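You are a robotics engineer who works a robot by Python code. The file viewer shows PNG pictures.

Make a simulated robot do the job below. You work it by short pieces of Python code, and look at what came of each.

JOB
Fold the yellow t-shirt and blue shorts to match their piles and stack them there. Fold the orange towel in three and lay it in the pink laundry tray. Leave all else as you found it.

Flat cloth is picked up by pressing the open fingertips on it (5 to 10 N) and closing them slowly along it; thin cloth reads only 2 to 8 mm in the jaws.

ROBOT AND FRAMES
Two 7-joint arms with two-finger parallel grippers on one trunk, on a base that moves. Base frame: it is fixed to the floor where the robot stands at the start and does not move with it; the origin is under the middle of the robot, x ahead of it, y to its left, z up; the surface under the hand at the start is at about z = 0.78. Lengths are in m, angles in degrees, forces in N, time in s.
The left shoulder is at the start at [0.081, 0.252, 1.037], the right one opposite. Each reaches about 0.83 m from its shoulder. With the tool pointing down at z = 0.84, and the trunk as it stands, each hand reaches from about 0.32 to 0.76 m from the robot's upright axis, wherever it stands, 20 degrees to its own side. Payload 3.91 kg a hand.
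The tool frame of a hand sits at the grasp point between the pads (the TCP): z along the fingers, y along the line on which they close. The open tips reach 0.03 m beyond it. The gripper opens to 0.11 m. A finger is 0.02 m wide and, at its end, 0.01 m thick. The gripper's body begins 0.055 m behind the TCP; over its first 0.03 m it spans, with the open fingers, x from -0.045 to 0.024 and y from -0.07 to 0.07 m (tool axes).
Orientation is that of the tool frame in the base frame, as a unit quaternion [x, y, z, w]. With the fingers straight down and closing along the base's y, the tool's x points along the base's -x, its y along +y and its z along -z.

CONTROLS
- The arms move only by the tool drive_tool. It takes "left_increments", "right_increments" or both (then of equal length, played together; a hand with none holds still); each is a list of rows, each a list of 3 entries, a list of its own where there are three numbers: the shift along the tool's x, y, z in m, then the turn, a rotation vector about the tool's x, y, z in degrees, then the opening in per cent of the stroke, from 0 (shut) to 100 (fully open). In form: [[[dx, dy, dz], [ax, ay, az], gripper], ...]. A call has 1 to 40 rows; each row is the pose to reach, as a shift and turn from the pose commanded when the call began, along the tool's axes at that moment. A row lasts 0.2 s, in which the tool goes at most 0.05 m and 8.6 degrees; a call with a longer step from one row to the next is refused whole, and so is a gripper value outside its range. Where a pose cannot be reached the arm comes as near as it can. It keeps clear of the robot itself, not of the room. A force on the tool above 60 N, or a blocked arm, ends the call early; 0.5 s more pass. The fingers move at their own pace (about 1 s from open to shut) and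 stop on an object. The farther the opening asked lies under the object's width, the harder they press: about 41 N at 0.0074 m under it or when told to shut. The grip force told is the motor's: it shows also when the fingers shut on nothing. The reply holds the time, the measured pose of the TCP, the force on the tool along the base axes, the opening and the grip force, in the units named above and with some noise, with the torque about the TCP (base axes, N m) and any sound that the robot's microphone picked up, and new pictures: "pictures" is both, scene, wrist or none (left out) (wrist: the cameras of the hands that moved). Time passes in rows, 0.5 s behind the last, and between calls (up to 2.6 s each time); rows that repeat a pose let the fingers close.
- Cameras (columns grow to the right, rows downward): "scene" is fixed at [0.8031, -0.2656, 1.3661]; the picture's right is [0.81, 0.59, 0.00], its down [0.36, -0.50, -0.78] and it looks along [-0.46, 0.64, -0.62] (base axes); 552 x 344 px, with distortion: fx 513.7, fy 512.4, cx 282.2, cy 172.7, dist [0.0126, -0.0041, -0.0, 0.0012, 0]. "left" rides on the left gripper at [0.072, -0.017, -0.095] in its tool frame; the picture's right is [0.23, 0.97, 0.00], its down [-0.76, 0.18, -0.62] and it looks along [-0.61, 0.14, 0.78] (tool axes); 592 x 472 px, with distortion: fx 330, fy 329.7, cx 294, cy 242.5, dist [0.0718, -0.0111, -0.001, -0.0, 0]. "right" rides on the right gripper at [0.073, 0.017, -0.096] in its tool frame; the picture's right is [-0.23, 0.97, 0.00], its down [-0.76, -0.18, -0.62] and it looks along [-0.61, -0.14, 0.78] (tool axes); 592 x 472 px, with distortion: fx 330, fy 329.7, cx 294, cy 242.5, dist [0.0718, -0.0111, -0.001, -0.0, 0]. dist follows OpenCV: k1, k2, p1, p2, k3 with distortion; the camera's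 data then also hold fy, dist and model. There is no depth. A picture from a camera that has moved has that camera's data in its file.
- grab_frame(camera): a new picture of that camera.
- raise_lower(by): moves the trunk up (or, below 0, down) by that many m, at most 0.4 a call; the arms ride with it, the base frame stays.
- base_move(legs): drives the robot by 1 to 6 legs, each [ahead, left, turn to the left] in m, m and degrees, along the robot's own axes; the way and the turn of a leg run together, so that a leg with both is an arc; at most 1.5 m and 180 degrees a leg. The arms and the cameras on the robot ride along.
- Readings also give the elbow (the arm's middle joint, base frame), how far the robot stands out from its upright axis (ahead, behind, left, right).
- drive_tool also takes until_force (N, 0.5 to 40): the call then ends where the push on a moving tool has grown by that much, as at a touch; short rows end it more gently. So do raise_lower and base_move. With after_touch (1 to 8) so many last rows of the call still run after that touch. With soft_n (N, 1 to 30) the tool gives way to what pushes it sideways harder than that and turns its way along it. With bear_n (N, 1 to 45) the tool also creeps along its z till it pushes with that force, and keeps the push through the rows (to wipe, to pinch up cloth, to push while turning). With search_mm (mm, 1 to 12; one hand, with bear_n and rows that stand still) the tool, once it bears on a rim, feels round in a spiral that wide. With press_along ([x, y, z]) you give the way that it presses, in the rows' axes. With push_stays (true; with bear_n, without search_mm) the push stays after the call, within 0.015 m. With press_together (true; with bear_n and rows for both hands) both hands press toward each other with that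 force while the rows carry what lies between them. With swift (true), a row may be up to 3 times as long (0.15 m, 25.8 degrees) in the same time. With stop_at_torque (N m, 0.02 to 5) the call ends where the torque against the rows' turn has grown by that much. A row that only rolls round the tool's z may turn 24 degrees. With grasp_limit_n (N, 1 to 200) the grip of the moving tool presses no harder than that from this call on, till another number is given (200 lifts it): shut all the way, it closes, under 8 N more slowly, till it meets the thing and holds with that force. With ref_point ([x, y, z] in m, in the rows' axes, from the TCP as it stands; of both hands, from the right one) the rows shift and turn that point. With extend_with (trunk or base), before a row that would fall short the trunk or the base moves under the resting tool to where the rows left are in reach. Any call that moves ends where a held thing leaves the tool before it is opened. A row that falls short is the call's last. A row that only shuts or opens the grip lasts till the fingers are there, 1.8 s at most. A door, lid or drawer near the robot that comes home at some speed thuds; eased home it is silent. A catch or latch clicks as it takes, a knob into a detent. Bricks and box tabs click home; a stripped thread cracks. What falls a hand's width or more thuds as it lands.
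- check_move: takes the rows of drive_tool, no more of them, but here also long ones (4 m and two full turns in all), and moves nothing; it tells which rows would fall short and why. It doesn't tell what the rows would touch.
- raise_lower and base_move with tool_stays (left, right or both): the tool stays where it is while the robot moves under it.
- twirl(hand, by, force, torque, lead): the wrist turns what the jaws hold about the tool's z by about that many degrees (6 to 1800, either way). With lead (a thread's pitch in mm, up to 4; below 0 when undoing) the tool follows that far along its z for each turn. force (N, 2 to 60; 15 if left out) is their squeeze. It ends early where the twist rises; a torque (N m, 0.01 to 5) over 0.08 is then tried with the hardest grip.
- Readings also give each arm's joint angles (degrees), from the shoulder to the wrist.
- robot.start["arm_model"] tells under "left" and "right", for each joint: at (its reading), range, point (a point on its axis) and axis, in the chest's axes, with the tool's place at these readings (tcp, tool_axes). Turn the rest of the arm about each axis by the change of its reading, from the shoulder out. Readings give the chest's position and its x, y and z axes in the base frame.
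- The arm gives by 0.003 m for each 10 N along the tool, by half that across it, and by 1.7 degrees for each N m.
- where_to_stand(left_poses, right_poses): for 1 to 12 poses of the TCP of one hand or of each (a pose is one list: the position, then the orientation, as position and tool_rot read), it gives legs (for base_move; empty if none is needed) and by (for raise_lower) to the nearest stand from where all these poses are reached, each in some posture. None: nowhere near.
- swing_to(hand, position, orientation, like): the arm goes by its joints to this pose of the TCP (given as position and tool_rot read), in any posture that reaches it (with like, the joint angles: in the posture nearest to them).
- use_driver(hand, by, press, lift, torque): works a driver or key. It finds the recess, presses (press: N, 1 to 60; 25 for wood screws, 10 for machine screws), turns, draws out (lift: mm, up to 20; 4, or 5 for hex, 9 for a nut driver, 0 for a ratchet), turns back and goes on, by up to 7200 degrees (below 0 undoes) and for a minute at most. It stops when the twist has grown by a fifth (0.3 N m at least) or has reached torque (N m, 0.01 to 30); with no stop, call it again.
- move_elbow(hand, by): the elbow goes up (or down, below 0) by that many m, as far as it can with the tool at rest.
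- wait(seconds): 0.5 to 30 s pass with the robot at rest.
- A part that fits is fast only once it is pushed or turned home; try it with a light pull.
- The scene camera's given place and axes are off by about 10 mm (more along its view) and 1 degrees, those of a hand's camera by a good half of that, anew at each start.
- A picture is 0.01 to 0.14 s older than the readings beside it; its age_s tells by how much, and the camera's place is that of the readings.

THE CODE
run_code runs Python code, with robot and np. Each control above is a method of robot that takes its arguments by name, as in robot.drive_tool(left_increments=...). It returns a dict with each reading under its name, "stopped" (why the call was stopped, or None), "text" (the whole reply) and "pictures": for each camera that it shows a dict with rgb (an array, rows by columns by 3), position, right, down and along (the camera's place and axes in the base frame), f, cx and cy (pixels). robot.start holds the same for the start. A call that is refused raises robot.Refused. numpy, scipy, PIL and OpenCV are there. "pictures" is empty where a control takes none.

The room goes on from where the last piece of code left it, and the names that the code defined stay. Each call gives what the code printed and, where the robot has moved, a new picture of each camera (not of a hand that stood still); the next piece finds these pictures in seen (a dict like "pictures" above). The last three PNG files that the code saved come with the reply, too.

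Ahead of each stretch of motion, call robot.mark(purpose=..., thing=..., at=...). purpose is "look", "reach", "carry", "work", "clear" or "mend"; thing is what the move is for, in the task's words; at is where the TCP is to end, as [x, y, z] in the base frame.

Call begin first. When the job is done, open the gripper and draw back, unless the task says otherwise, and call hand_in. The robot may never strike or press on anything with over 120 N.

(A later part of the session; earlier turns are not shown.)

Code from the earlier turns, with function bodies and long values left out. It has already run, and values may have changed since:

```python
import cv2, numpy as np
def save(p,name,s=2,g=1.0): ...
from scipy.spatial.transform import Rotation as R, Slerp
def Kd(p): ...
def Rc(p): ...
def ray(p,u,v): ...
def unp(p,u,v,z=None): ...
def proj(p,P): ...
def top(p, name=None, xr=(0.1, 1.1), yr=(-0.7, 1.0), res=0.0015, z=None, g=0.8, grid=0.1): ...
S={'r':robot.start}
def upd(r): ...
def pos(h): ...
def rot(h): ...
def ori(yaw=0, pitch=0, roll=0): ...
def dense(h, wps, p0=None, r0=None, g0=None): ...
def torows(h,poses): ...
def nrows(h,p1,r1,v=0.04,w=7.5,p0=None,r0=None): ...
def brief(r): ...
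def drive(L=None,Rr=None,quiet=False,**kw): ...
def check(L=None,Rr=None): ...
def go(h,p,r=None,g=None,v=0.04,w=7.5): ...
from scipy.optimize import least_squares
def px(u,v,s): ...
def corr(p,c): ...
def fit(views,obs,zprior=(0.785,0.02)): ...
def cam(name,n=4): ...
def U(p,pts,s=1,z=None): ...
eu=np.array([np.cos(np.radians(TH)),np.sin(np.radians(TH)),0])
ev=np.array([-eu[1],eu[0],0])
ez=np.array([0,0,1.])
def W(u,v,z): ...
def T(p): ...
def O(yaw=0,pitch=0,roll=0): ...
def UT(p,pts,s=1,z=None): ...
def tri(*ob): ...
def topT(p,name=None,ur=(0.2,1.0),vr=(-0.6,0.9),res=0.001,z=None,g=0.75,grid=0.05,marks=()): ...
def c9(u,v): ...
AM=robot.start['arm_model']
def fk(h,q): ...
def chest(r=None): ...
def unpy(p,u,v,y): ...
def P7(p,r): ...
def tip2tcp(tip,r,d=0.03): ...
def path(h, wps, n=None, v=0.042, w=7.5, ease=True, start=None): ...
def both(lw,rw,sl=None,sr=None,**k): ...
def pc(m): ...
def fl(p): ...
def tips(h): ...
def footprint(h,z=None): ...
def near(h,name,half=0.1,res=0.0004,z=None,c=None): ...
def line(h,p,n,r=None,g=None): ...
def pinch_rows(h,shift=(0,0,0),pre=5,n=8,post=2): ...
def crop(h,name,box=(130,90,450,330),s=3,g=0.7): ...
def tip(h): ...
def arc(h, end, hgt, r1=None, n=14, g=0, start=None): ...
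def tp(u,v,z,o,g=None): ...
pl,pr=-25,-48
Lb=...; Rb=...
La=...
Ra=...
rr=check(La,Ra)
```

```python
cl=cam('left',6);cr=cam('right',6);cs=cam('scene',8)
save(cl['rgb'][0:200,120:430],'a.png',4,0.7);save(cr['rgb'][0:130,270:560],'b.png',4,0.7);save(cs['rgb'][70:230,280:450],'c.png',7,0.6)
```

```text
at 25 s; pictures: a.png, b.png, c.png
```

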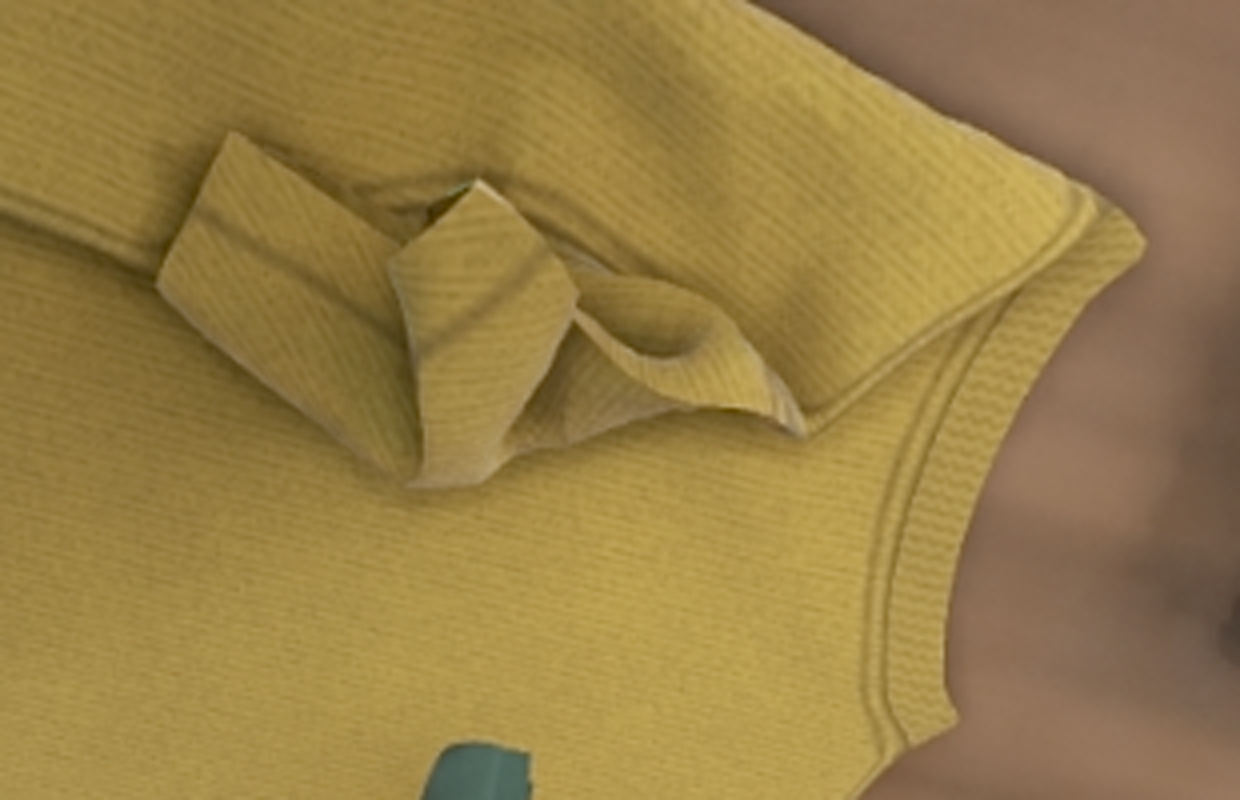

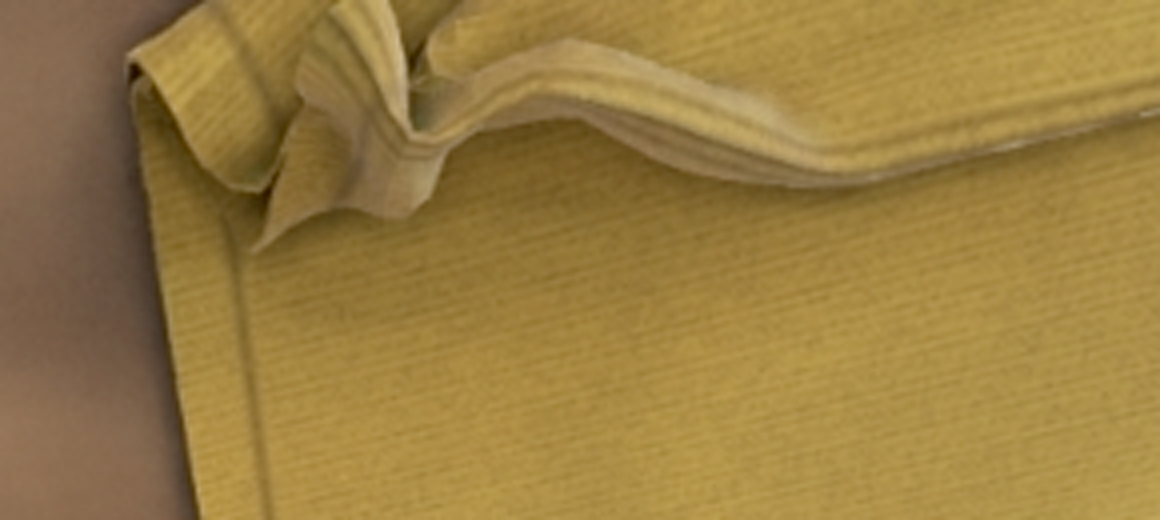

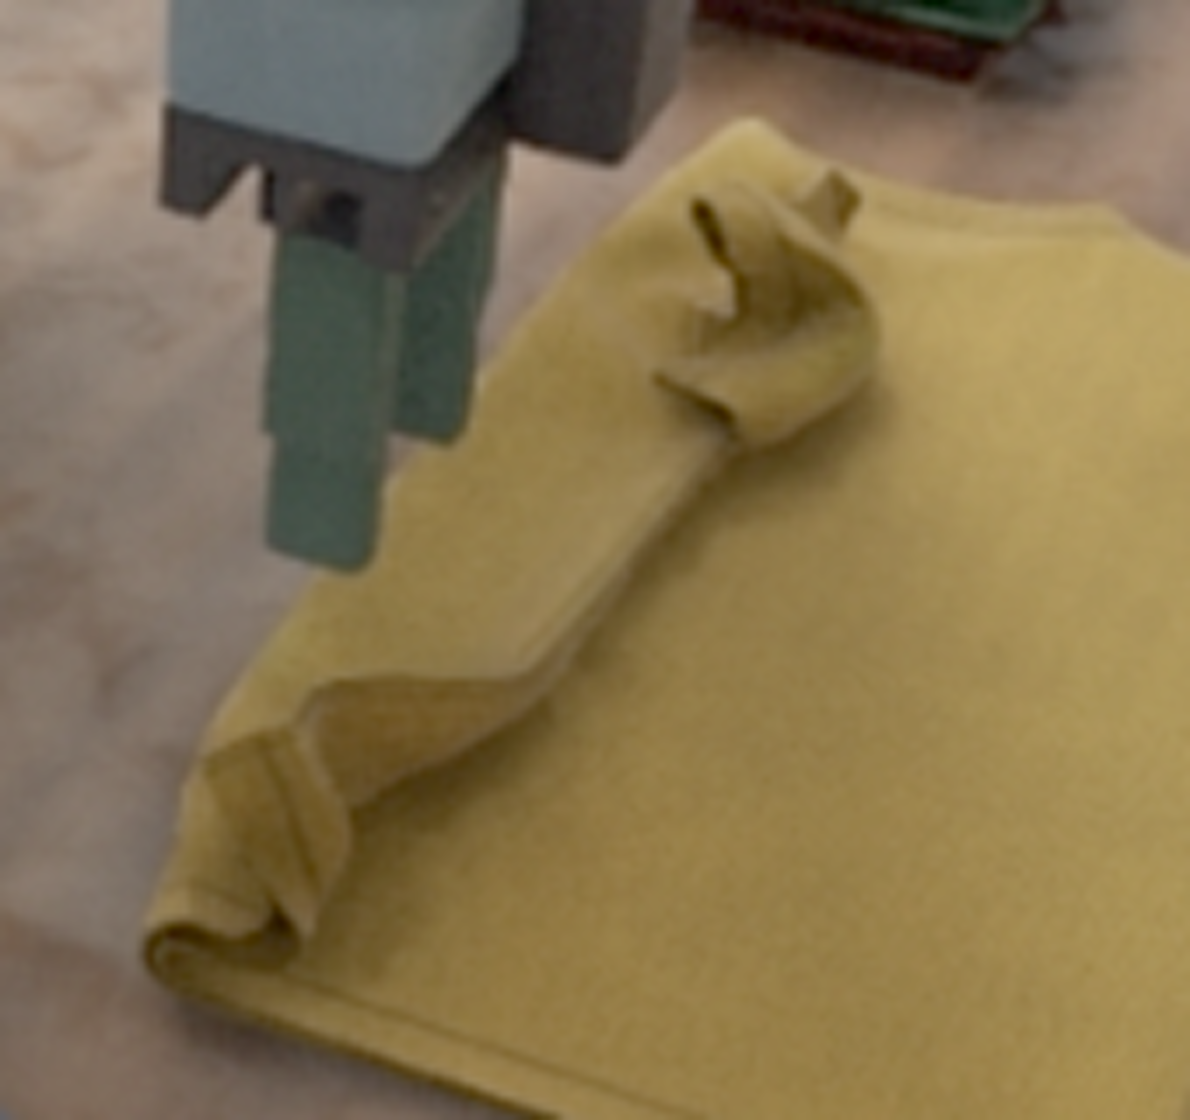

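```python
def cp_(o,s): return lambda u,v:(o[0]+(u+.5)/s-.5,o[1]+(v+.5)/s-.5)
fa,fb,fc=cp_((120,0),4),cp_((270,0),4),cp_((280,70),7)
def tr(n,*ob):
    P=tri(*ob);print(n,np.round(T(P),3),[np.round(np.linalg.norm(proj(p,P)-np.array(uv)),1) for p,uv in ob]);return P
for n,a,b in[('low corner',(232,132),(657,378)),('pit',(158,287),(735,445)),('tip',(478,181),(697,200)),('shoulder',(805,432),(850,205)),('bulge',(440,488),(878,330)),('collarF',(958,720),(1112,207)),('collarN',(1145,240),(755,120))]: tr(n,(cl,fa(*a)),(cs,fc(*b)))
for n,a,b in[('fold',(130,60),(145,945)),('lowtip',(252,250),(305,950)),('walltop',(570,42),(320,690)),('k',(410,140),(295,730))]: tr(n,(cr,fb(*a)),(cs,fc(*b)))
topT(cl,'a.png',ur=(0.46,0.70),vr=(0.36,0.66),res=0.0004,grid=0.02,z=0.795);
topT(cr,'b.png',ur=(0.46,0.70),vr=(0.12,0.42),res=0.0004,grid=0.02,z=0.795);
```

```text
low corner [0.541 0.437 0.791] [np.float64(0.8), np.float64(0.3)]
pit [0.57  0.422 0.788] [np.float64(2.4), np.float64(0.9)]
tip [0.532 0.485 0.82 ] [np.float64(0.5), np.float64(0.2)]
shoulder [0.563 0.553 0.791] [np.float64(3.5), np.float64(1.3)]
bulge [0.591 0.481 0.798] [np.float64(2.4), np.float64(1.0)]
collarF [0.627 0.614 0.776] [np.float64(0.9), np.float64(0.5)]
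collarN [0.517 0.611 0.777] [np.float64(3.6), np.float64(1.2)]
fold [0.512 0.166 0.789] [np.float64(0.7), np.float64(0.3)]
lowtip [0.545 0.183 0.788] [np.float64(1.3), np.float64(0.6)]
walltop [0.524 0.234 0.82 ] [np.float64(0.1), np.float64(0.0)]
k [0.529 0.207 0.83 ] [np.float64(0.5), np.float64(0.2)]
at 25 s; pictures: a.png, b.png
```

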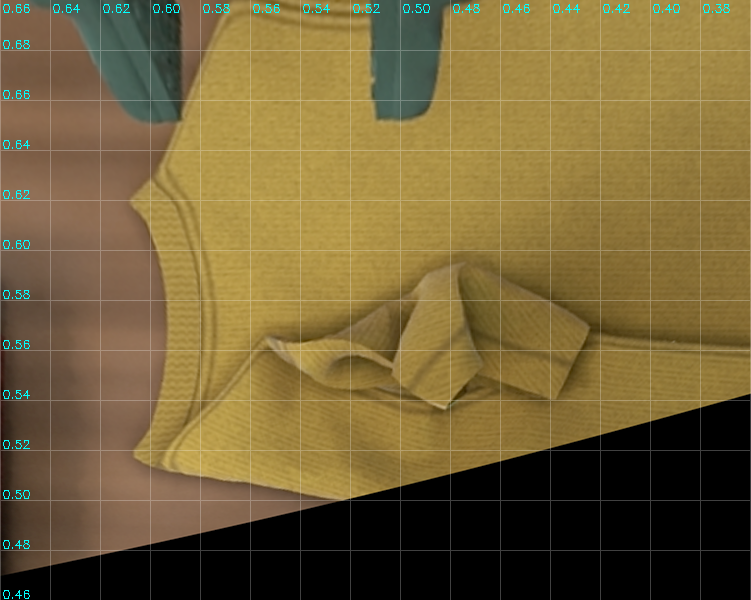

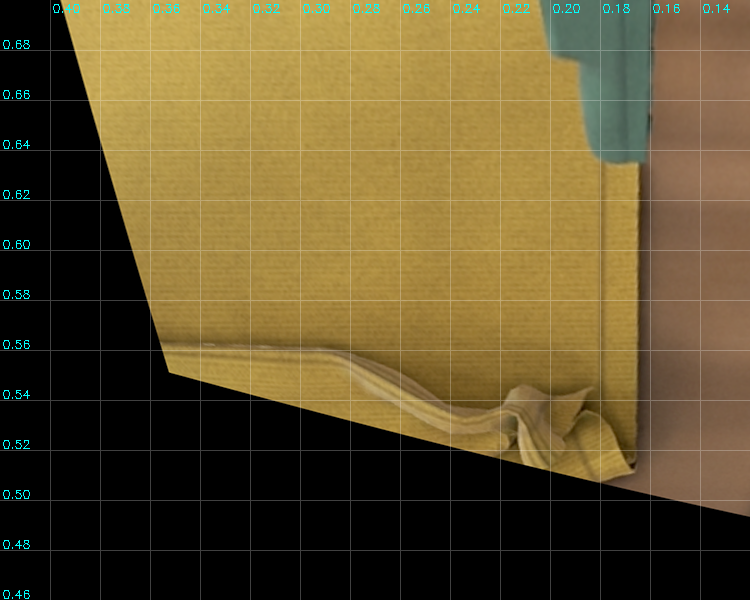

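```python
def spread_ori(dirdeg,flip=False,tilt=3):
    # closing axis along dirdeg (table axes, 0=+u, 90=+v); the finger on that side is a little higher
    d=np.cos(np.radians(dirdeg))*eu+np.sin(np.radians(dirdeg))*ev
    o=O(dirdeg-90+(180 if flip else 0))
    return R.from_rotvec(np.cross(d,ez)*np.radians(tilt))*o,d
def spread_rows(h,d,stroke,pre=4,n=8,start=None):
    p,r=(pos(h),rot(h)) if start is None else start
    y=r.apply([0,1,0]);y=y*np.sign(y@d)
    return [(p,r,0)]*pre+[(p+y*stroke/2*i/n,r,pc(stroke*i/n)) for i in range(1,n+1)]
oL,dL=spread_ori(-10)
for flip in(True,False):
    oR,dR=spread_ori(-25,flip)
    La,Ra=both([tp(0.485,0.50,0.84,oL,0),tp(0.495,0.498,0.805,oL,0),tp(0.513,0.495,0.795,oL,0)],[tp(0.475,0.225,0.84,oR,0),tp(0.485,0.222,0.803,oR,0),tp(0.505,0.215,0.795,oR,0)])
    print(len(La));check(La+spread_rows('left',dL,.11,0,4,La[-1][:2]),Ra+spread_rows('right',dR,.08,0,4,Ra[-1][:2]))
```

```text
16
right hand would fall short: row 13, 14, 15, 16, 17, 18, 19, 20 (row 13: joint 7 at its end (1 is at the shoulder); short by 0.004 m and 2.0 degrees; another posture of the arm reaches the last pose; with extend_with the robot looks for a place from which the rows are in reach)
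18
every row is in reach
at 25 s; pictures: scene
```

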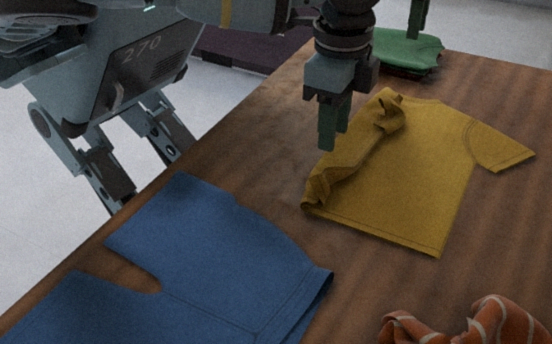

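```python
robot.mark(purpose='mend',thing='yellow t-shirt, smooth the curled sleeve and hem corner',at=fl(La[-1][0]))
r=drive(La,Ra)
crop('left','a.png',(100,50,500,340),3);crop('right','b.png',(100,50,500,340),3)
```

```text
t=29.4 stopped=None
 left p=[0.428  0.5687 0.8238] zax=[ 0.05 -0.   -1.  ] yax=[ 1.   -0.02  0.05] F=[0.3, -0.5, -0.1] w=0.0000 gf=31.8 J=[-46 135  73 114  90 -77 -23] el=[0.275, 0.836, 1.074]
 right p=[0.4634 0.2918 0.8247] zax=[ 0.05 -0.02 -1.  ] yax=[ 0.96 -0.28  0.05] F=[0.1, 0.0, -0.1] w=0.0000 gf=31.0 J=[ 145   17 -122   98  -74   63   -2] el=[0.3317, 0.0419, 1.1419]
at 30 s; pictures: scene, right, left, a.png, b.png
```

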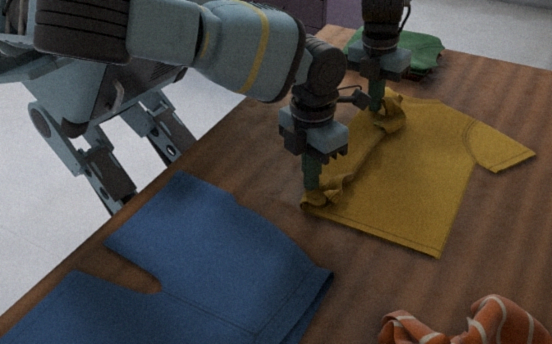

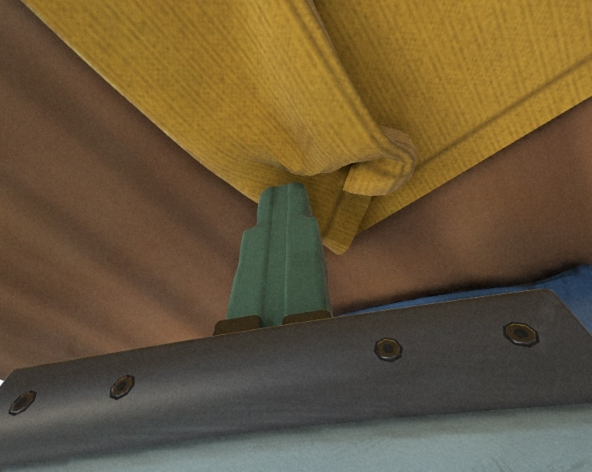

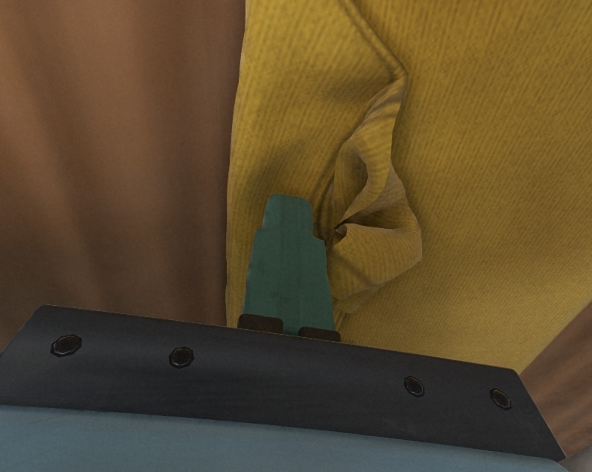

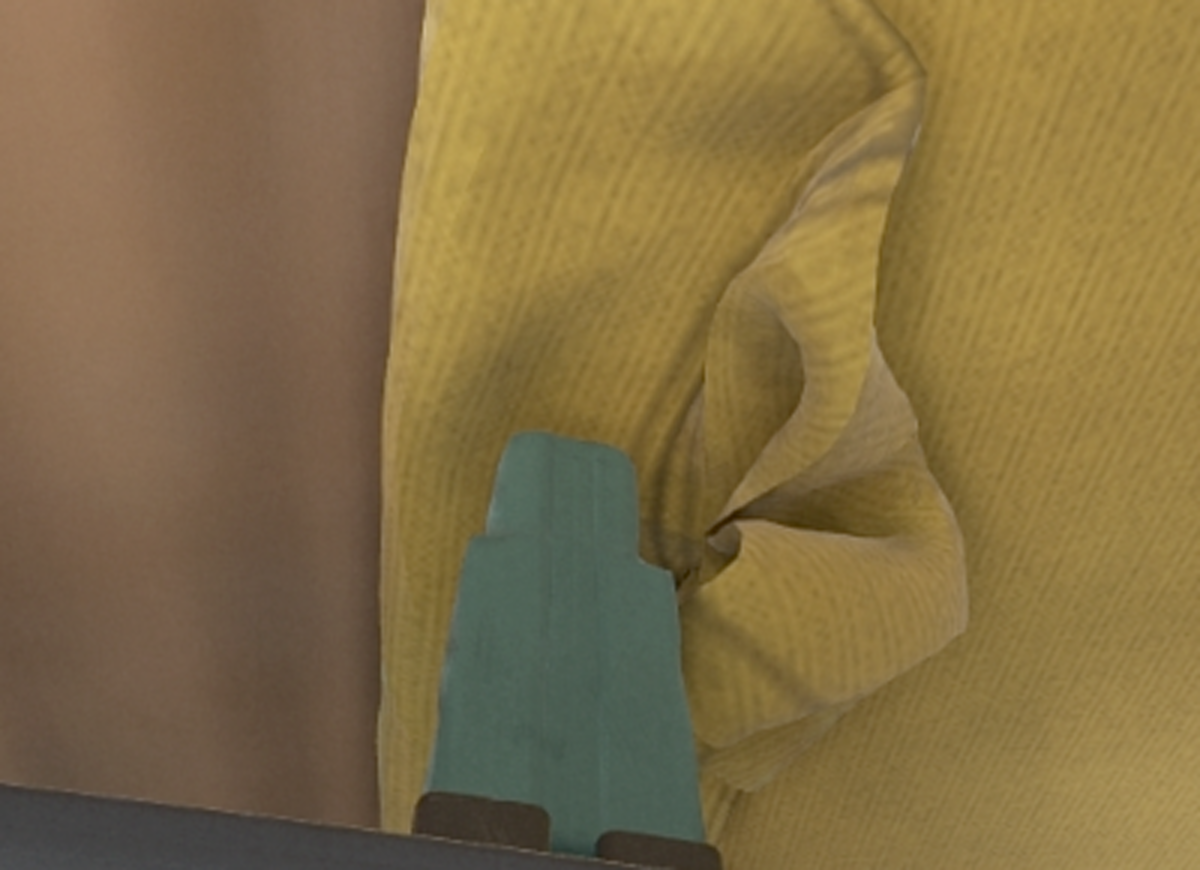

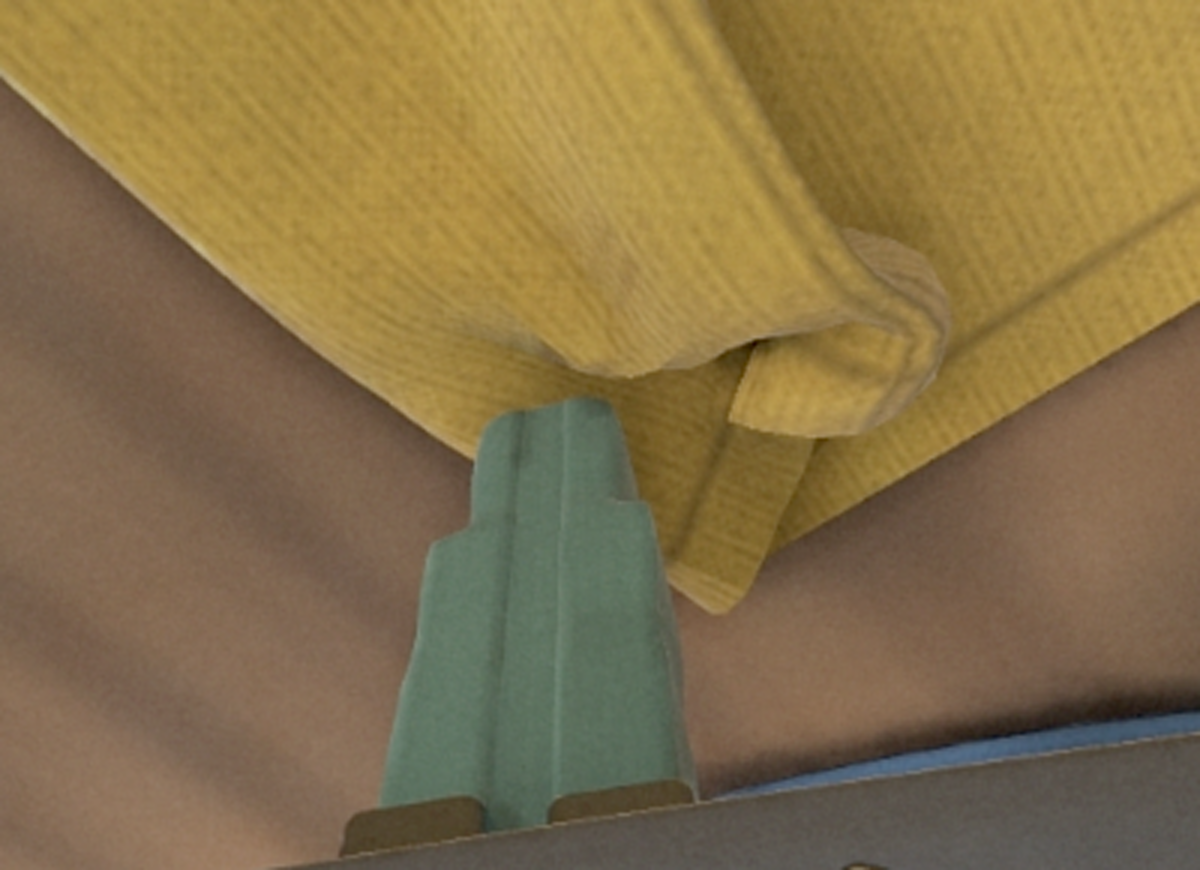

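```python
Ls=(tip2tcp(W(0.513,0.495,0.786),oL),oL);Rs=(tip2tcp(W(0.513,0.213,0.784),oR),oR)
La=dense('left',[(Ls[0],oL,0,2)])+spread_rows('left',dL,.11,3,9,Ls)
Ra=dense('right',[(Rs[0],oR,0,2)])+spread_rows('right',dR,.08,3,9,Rs)
r=drive(La,Ra,bear_n=3)
crop('left','a.png',(50,20,592,340),2);crop('right','b.png',(50,20,592,340),2)
```

```text
t=33.1 stopped=None
 left p=[0.4829 0.5684 0.8164] zax=[ 0.05 -0.   -1.  ] yax=[ 1.   -0.02  0.05] F=[-0.5, -0.3, 2.4] w=0.1099 gf=0.2 J=[-47 140  72 100  92 -76 -31] el=[0.294, 0.811, 1.0721]
 right p=[0.5104 0.2802 0.8152] zax=[ 0.05 -0.01 -1.  ] yax=[ 0.96 -0.27  0.05] F=[0.0, -0.1, 0.9] w=0.0803 gf=0.3 J=[ 141   17 -121   86  -73   65  -12] el=[0.3399, 0.047, 1.121]
at 33 s; pictures: scene, right, left, a.png, b.png
```

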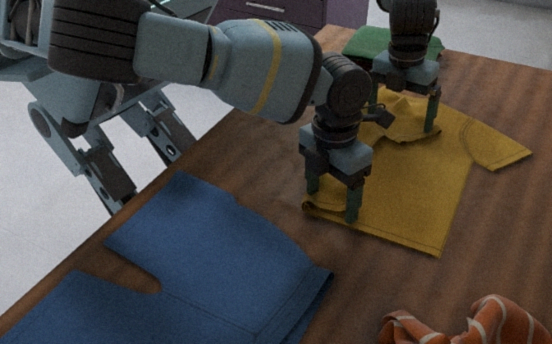

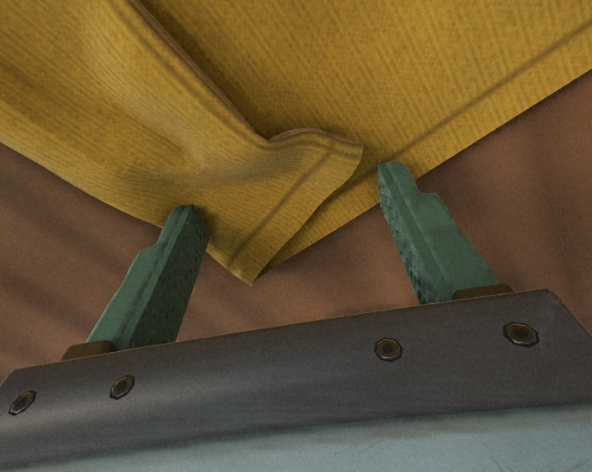

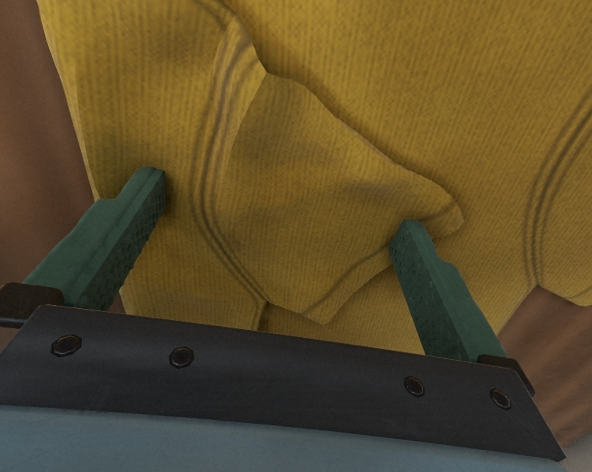

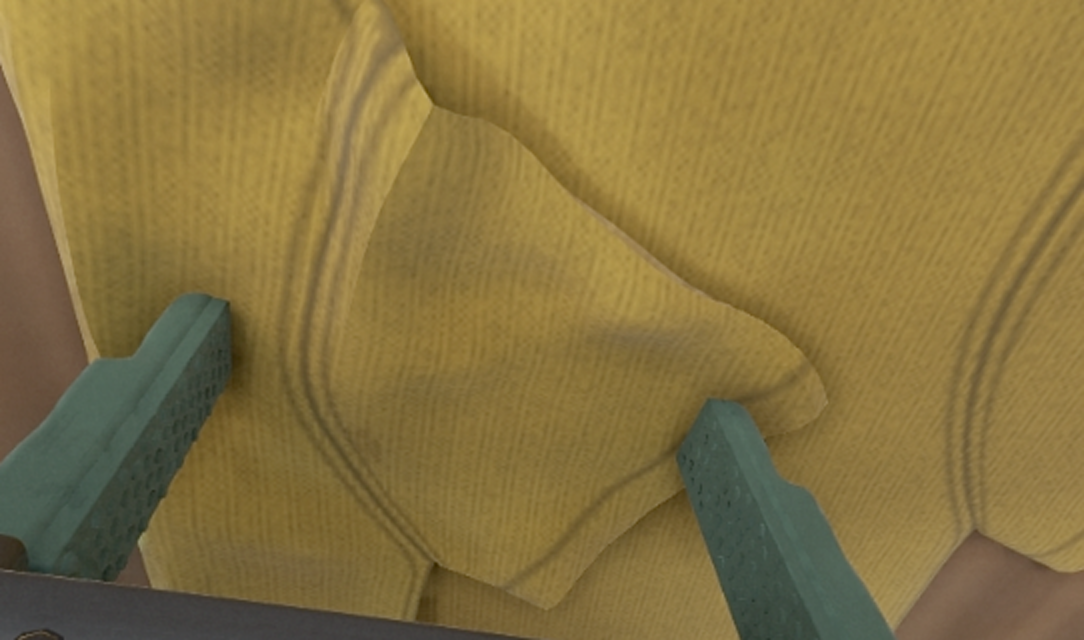

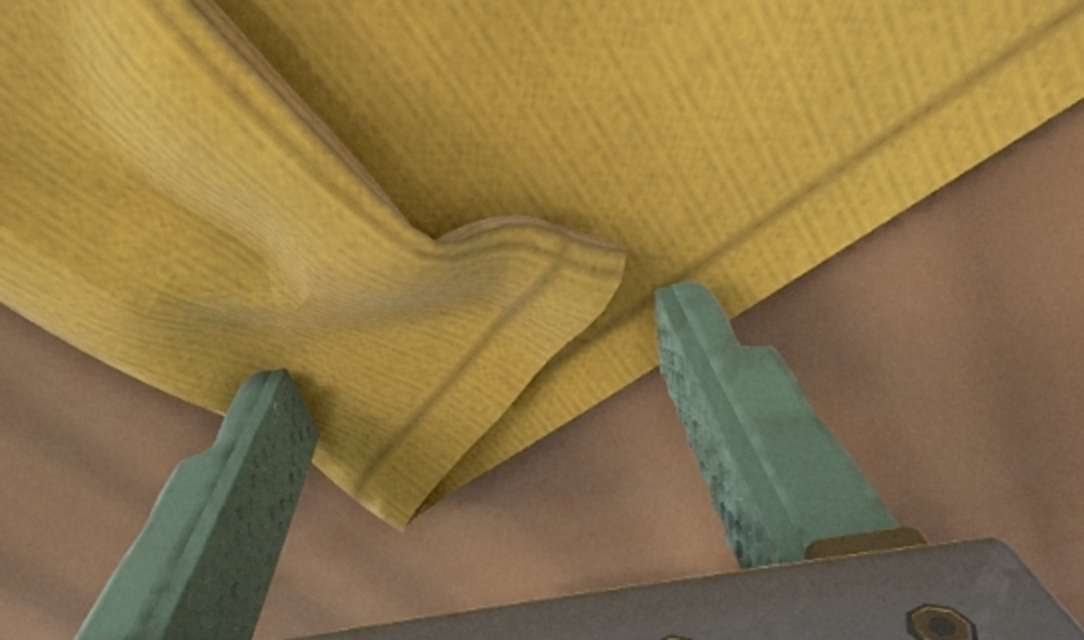

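```python
oY=O(-90)
La,Ra=both([(pos('left')+ez*0.03,None,None),(W(0.60,0.54,0.97),oY,pc(.03))],[(pos('right')+ez*0.03,None,None),(W(0.60,0.17,0.95),oY,pc(.03))])
robot.mark(purpose='clear',thing='yellow t-shirt',at=fl(La[-1][0]))
r=drive(La,Ra)
c=cam('scene');save(c['rgb'][40:290,200:552],'a.png',4,0.7)
topT(c,'b.png',ur=(0.44,0.9),vr=(0.1,0.7),res=0.0006,grid=0.02,z=0.779);
topT(cam('left'),'c.png',ur=(0.44,0.9),vr=(0.1,0.7),res=0.0006,grid=0.02,z=0.781);
```

```text
t=35.0 stopped=None
 left p=[0.5076 0.6271 0.9703] zax=[ 0.01  0.   -1.  ] yax=[0.99 0.16 0.01] F=[-0.1, -0.3, -0.2] w=0.0304 gf=0.1 J=[-34 138  77  89 106 -93 -36] el=[0.269, 0.8231, 1.1352]
 right p=[0.5644 0.2621 0.95  ] zax=[ 0.01  0.   -1.  ] yax=[0.99 0.16 0.01] F=[0.5, -0.4, 0.0] w=0.0304 gf=0.0 J=[ 145   15 -111   66  -65   85  -52] el=[0.3332, 0.057, 1.151]
at 35 s; pictures: scene, right, left, a.png, b.png, c.png
```

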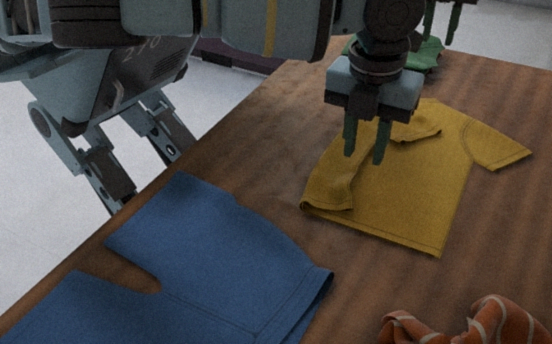

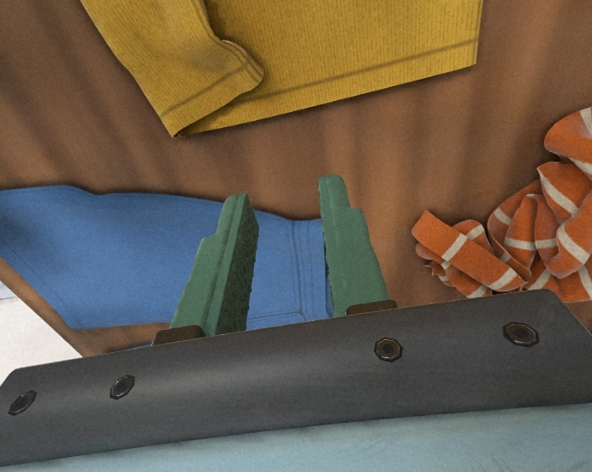

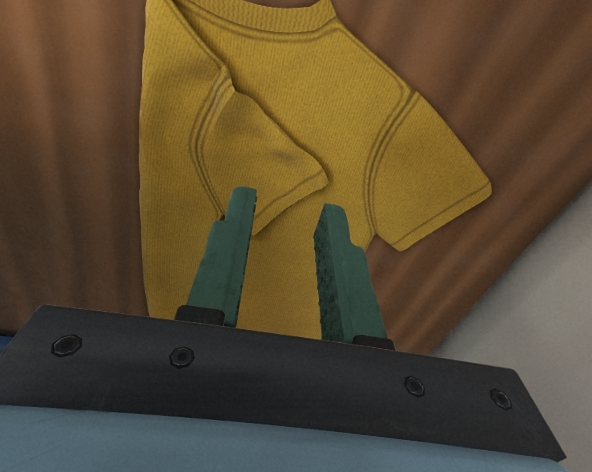

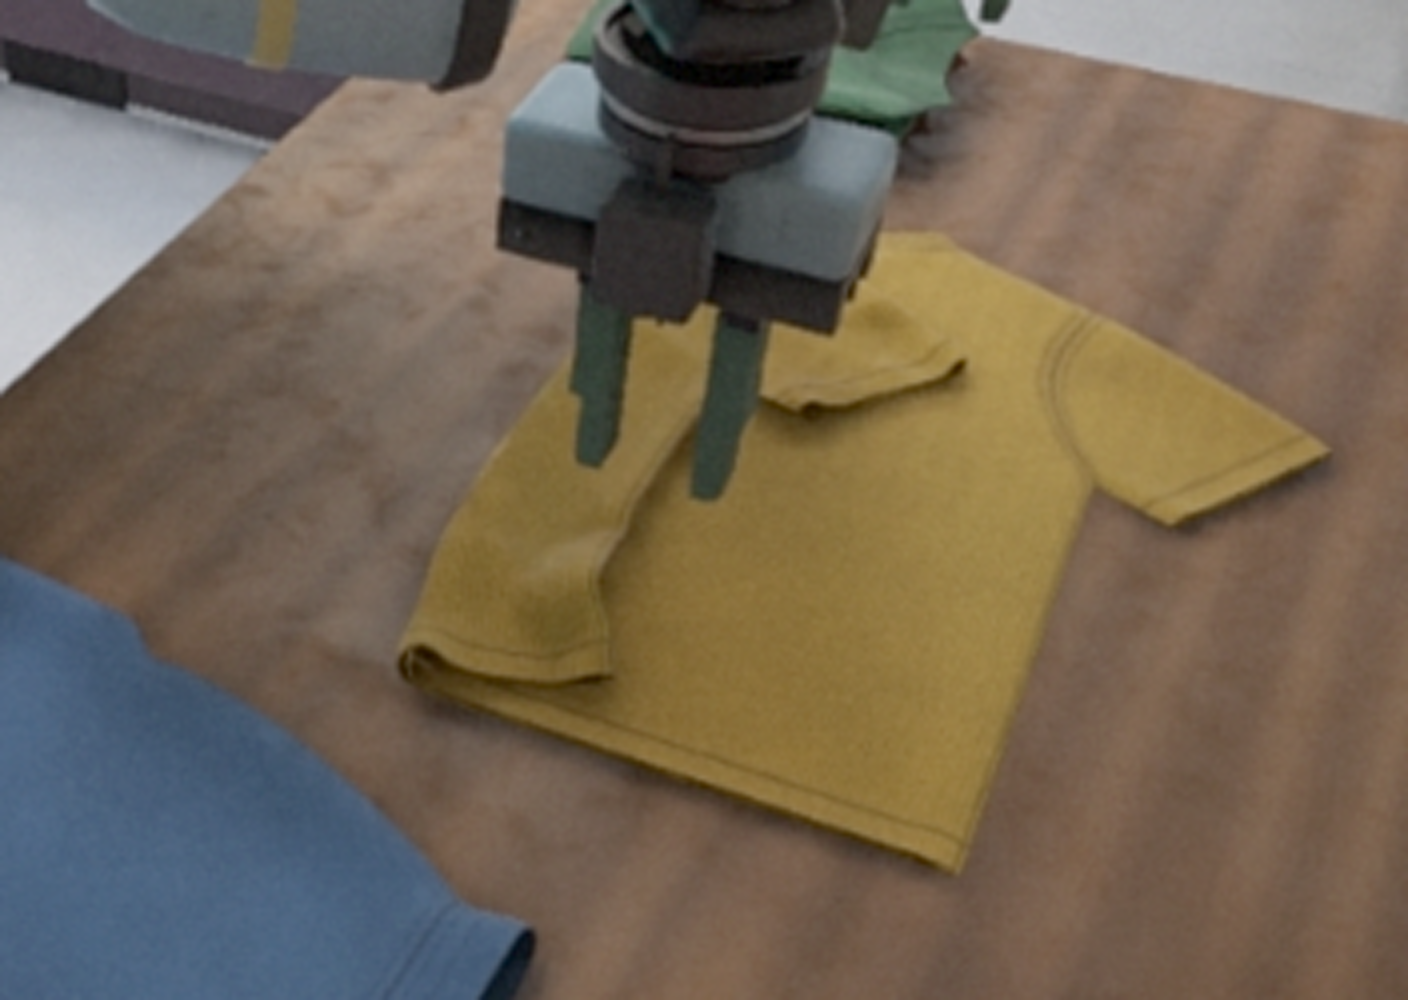

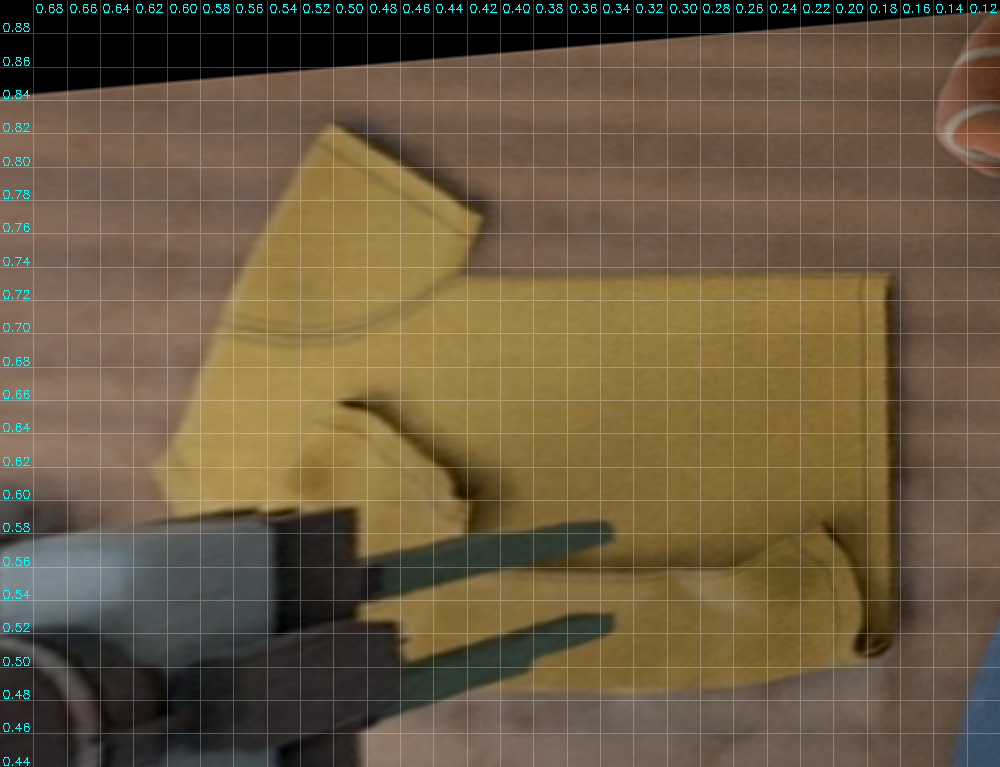

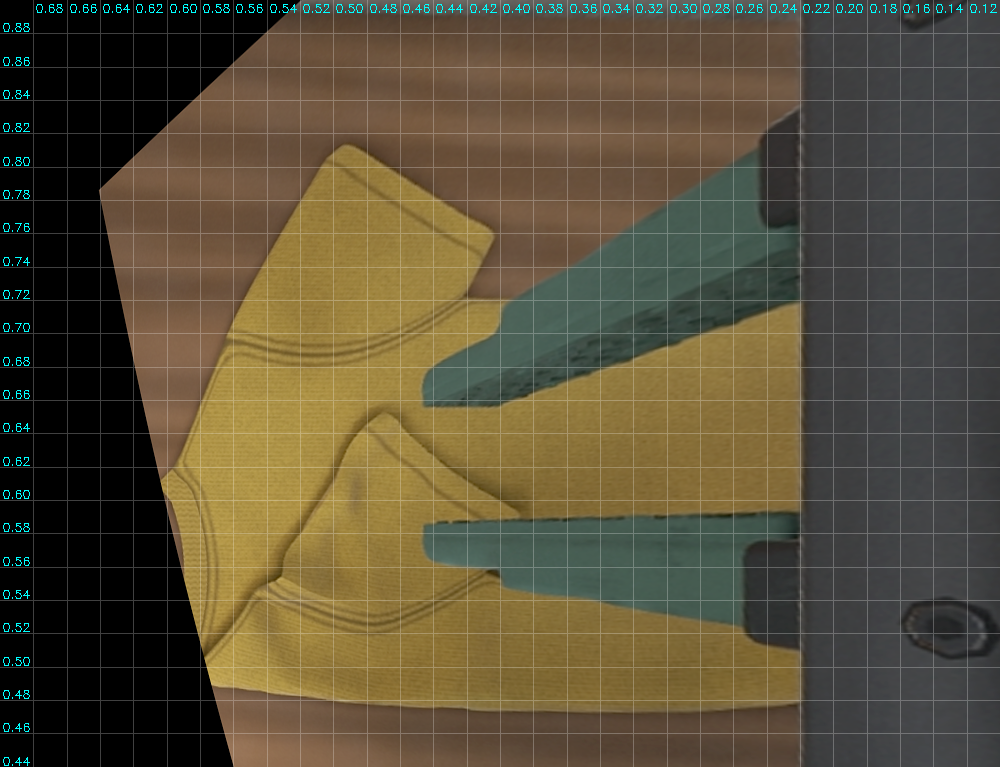

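```python
def ik(h,P,Rt,q0,cp,cR,margin=3):
    m=AM[h];lo=np.array(m['range'])[:,0]+margin;hi=np.array(m['range'])[:,1]-margin
    Pl=cR.T@(P-cp);Ml=cR.T@Rt.as_matrix()
    q0=np.clip(np.array(q0,float),lo+.1,hi-.1)
    def f(q):
        p,M,_=fk(h,q);return np.r_[(p-Pl)*1000,R.from_matrix(M@Ml.T).as_rotvec()*200,(q-q0)*0.01]
    s=least_squares(f,q0,bounds=(lo,hi),max_nfev=60)
    p,M,pts=fk(h,s.x)
    return s.x,np.linalg.norm(s.fun[:6]),cp+cR@pts[3]
cp,cR=chest()
cp2=cp+W(0.09,0,0)
for nm,P,o in[('pre',W(0.76,0.50,0.93),oY),('grasp',W(0.80,0.505,0.811),oY),('end',)+tp(0.53,0.5,0.80,R.from_rotvec(-ev*np.radians(35))*oY)[:2]]:
    for q0 in([133,42,-103,89,106,-93,-36],[140,15,-70,60,70,-85,-60]):
        q,e,el=ik('left',P,o,q0,cp2,cR);print(nm,np.round(q),round(e,1),np.round(T(el),2))
for nm,P,o in[('grasp',W(0.71,0.18,0.809),oY),('end',)+tp(0.60,0.18,0.80,R.from_rotvec(-ev*np.radians(45))*oY)[:2]]:
    q,e,el=ik('right',P,o,S['r']['right_joint angles'],cp2,cR);print(nm,np.round(q),round(e,1),np.round(T(el),2))
```

```text
pre [ 137.   29. -101.   67.  102.  -91.  -45.] 0.0 [0.52 0.7  1.11]
pre [ 124.   29.  -75.   67.   84. -104.  -44.] 0.0 [0.53 0.69 1.05]
grasp [ 126.   23. -104.   52.   99.  -81.  -53.] 0.0 [0.54 0.66 1.04]
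grasp [114.  23. -76.  52.  77. -92. -54.] 0.0 [0.54 0.66 1.  ]
end [ 136.   40. -117.  141.   54.  -86.   26.] 32.0 [0.5  0.76 1.09]
end [ 130.   42. -110.  141.   53.  -91.   23.] 32.0 [0.5  0.77 1.06]
grasp [ 132.   10. -115.   60.  -71.   74.  -54.] 0.0 [0.45 0.03 1.07]
end [ 123.   38. -106.  129. -147.   76.    4.] 0.0 [ 0.38 -0.11  1.03]
at 35 s; pictures: none, as the robot has not moved
```

```python
robot.mark(purpose='reach',thing='yellow t-shirt, far sleeve and hem corner',at=fl(W(0.795,0.50,0.812)))
t=W(0.07,0,0)
r=upd(robot.base_move(legs=[[float(t[0]),float(t[1]),0.0]]));brief(r);print(r['robot x, y, heading'])
try:
    r=upd(robot.swing_to(hand='left',position=fl(W(0.74,0.51,0.95)),orientation=fl(oY.as_quat()),like=[132,30,-90,68,92,-97,-45]));brief(r)
except robot.Refused as e: print('refused',e)
```

```text
t=36.4 stopped=None
 left p=[0.5767 0.6387 0.9696] zax=[ 0.01  0.   -1.  ] yax=[0.99 0.16 0.01] F=[0.0, -0.6, -0.2] w=0.0304 gf=0.1 J=[-34 138  77  89 106 -93 -36] el=[0.3382, 0.8348, 1.1349]
 right p=[0.6336 0.274  0.9496] zax=[ 0.01  0.   -1.  ] yax=[0.99 0.16 0.01] F=[0.4, -0.2, 0.0] w=0.0304 gf=0.1 J=[ 145   15 -111   66  -65   85  -52] el=[0.4009, 0.0691, 1.151]
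[0.0106, 0.3798, 0.4]
t=43.5 stopped=None
 left p=[0.6515 0.6204 0.9504] zax=[-0. -0. -1.] yax=[ 0.99  0.16 -0.  ] F=[-0.2, -0.1, -0.2] w=0.0304 gf=0.2 J=[134  30 -92  66  97 -98 -45] el=[0.3881, 0.7741, 1.0972]
 right p=[0.6332 0.2739 0.95  ] zax=[ 0.01  0.   -1.  ] yax=[0.99 0.16 0.01] F=[0.1, -0.1, 0.0] w=0.0304 gf=0.1 J=[ 145   15 -111   66  -65   85  -52] el=[0.4019, 0.069, 1.1519]
at 44 s; pictures: scene, right, left
```

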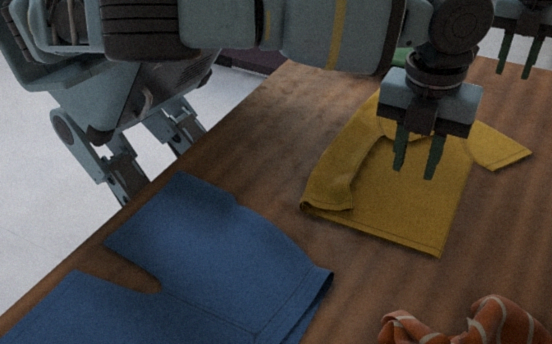

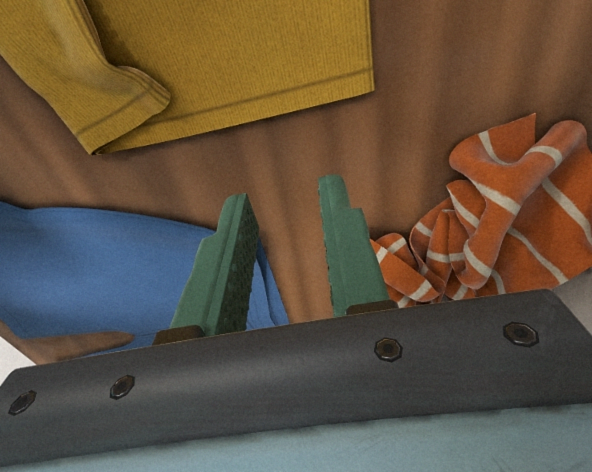

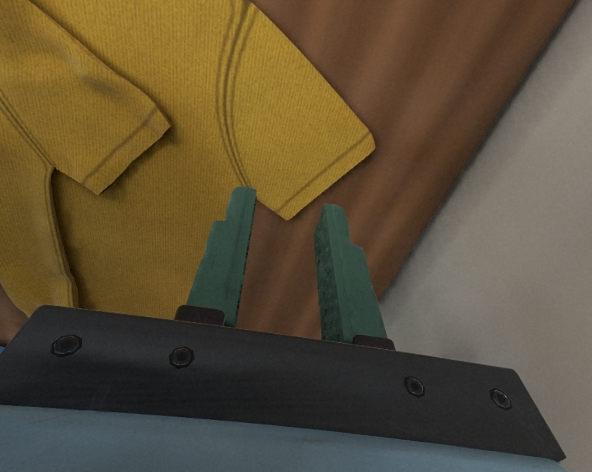

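```python
cl=cam('left');cr=cam('right')
UT(cl,dict(tip=(375,146),low=(287,220),pit=(256,200),ntip=(170,126),wall=(575,5),wall2=(385,300)),z=0.781)
UT(cr,dict(hemF=(374,92),fold=(90,154),corner=(170,108)),z=0.779)
TW=[cr]
topT(cr,'a.png',ur=(0.62,1.0),vr=(-0.15,0.25),res=0.0005,z=0.79);
```

```text
tip [0.816 0.492 0.781]
low [0.76  0.401 0.781]
pit [0.726 0.416 0.781]
ntip [0.648 0.468 0.781]
wall [0.903 0.605 0.781]
wall2 [0.901 0.313 0.781]
hemF [0.729 0.164 0.779]
fold [0.493 0.166 0.779]
corner [0.574 0.187 0.779]
at 44 s; pictures: a.png
```

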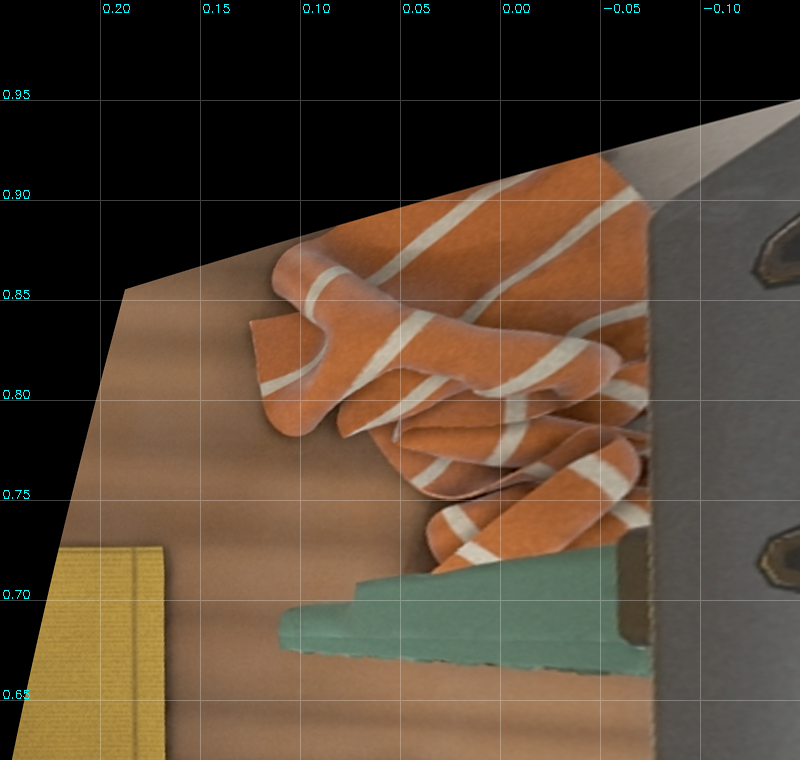

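```python
def lean(o,deg,d=None):
    # fingers lean toward d (default +u) by deg
    d=eu if d is None else d
    return R.from_rotvec(np.cross(d,ez)*np.radians(deg))*o
La,Ra=both([tp(0.780,0.490,0.83,oY,pc(.03)),tp(0.782,0.488,0.79,oY)],[tp(0.707,0.179,0.83,oY,pc(.028)),tp(0.709,0.178,0.788,oY)])
for pl in(20,28,35):
    Lb=arc('left',W(0.532,0.488,0.803),0.09,lean(oY,pl),start=(W(0.77,0.488,0.782),oY))
    Rb=arc('right',W(0.610,0.178,0.798),0.026,lean(oY,45),start=(W(0.697,0.178,0.779),oY))
    check(La+Lb,Ra+Rb)
```

```text
every row is in reach
every row is in reach
every row is in reach
at 44 s; pictures: scene
```

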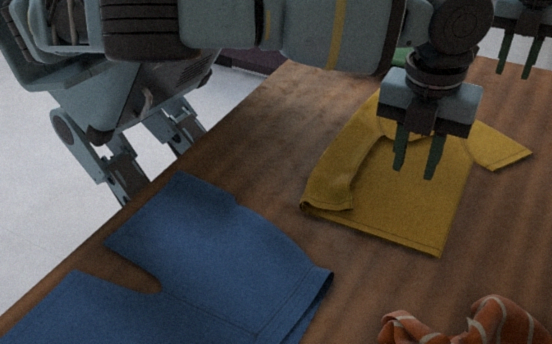

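```python
r=drive(La,Ra)
near('left','a.png',0.07,0.0003,z=0.781);near('right','b.png',0.07,0.0003,z=0.779);
```

```text
t=44.9 stopped=None
 left p=[0.6964 0.6042 0.82  ] zax=[ 0.  0. -1.] yax=[0.99 0.15 0.  ] F=[-0.2, -0.3, 0.1] w=0.0304 gf=0.0 J=[123  21 -95  49  93 -86 -53] el=[0.4119, 0.7219, 1.032]
 right p=[0.6726 0.287  0.8177] zax=[ 0. -0. -1.] yax=[ 0.99  0.16 -0.  ] F=[0.2, 0.0, 0.2] w=0.0274 gf=0.1 J=[ 130    7 -113   51  -70   77  -59] el=[0.4249, 0.1131, 1.067]
at 45 s; pictures: scene, right, left, a.png, b.png
```

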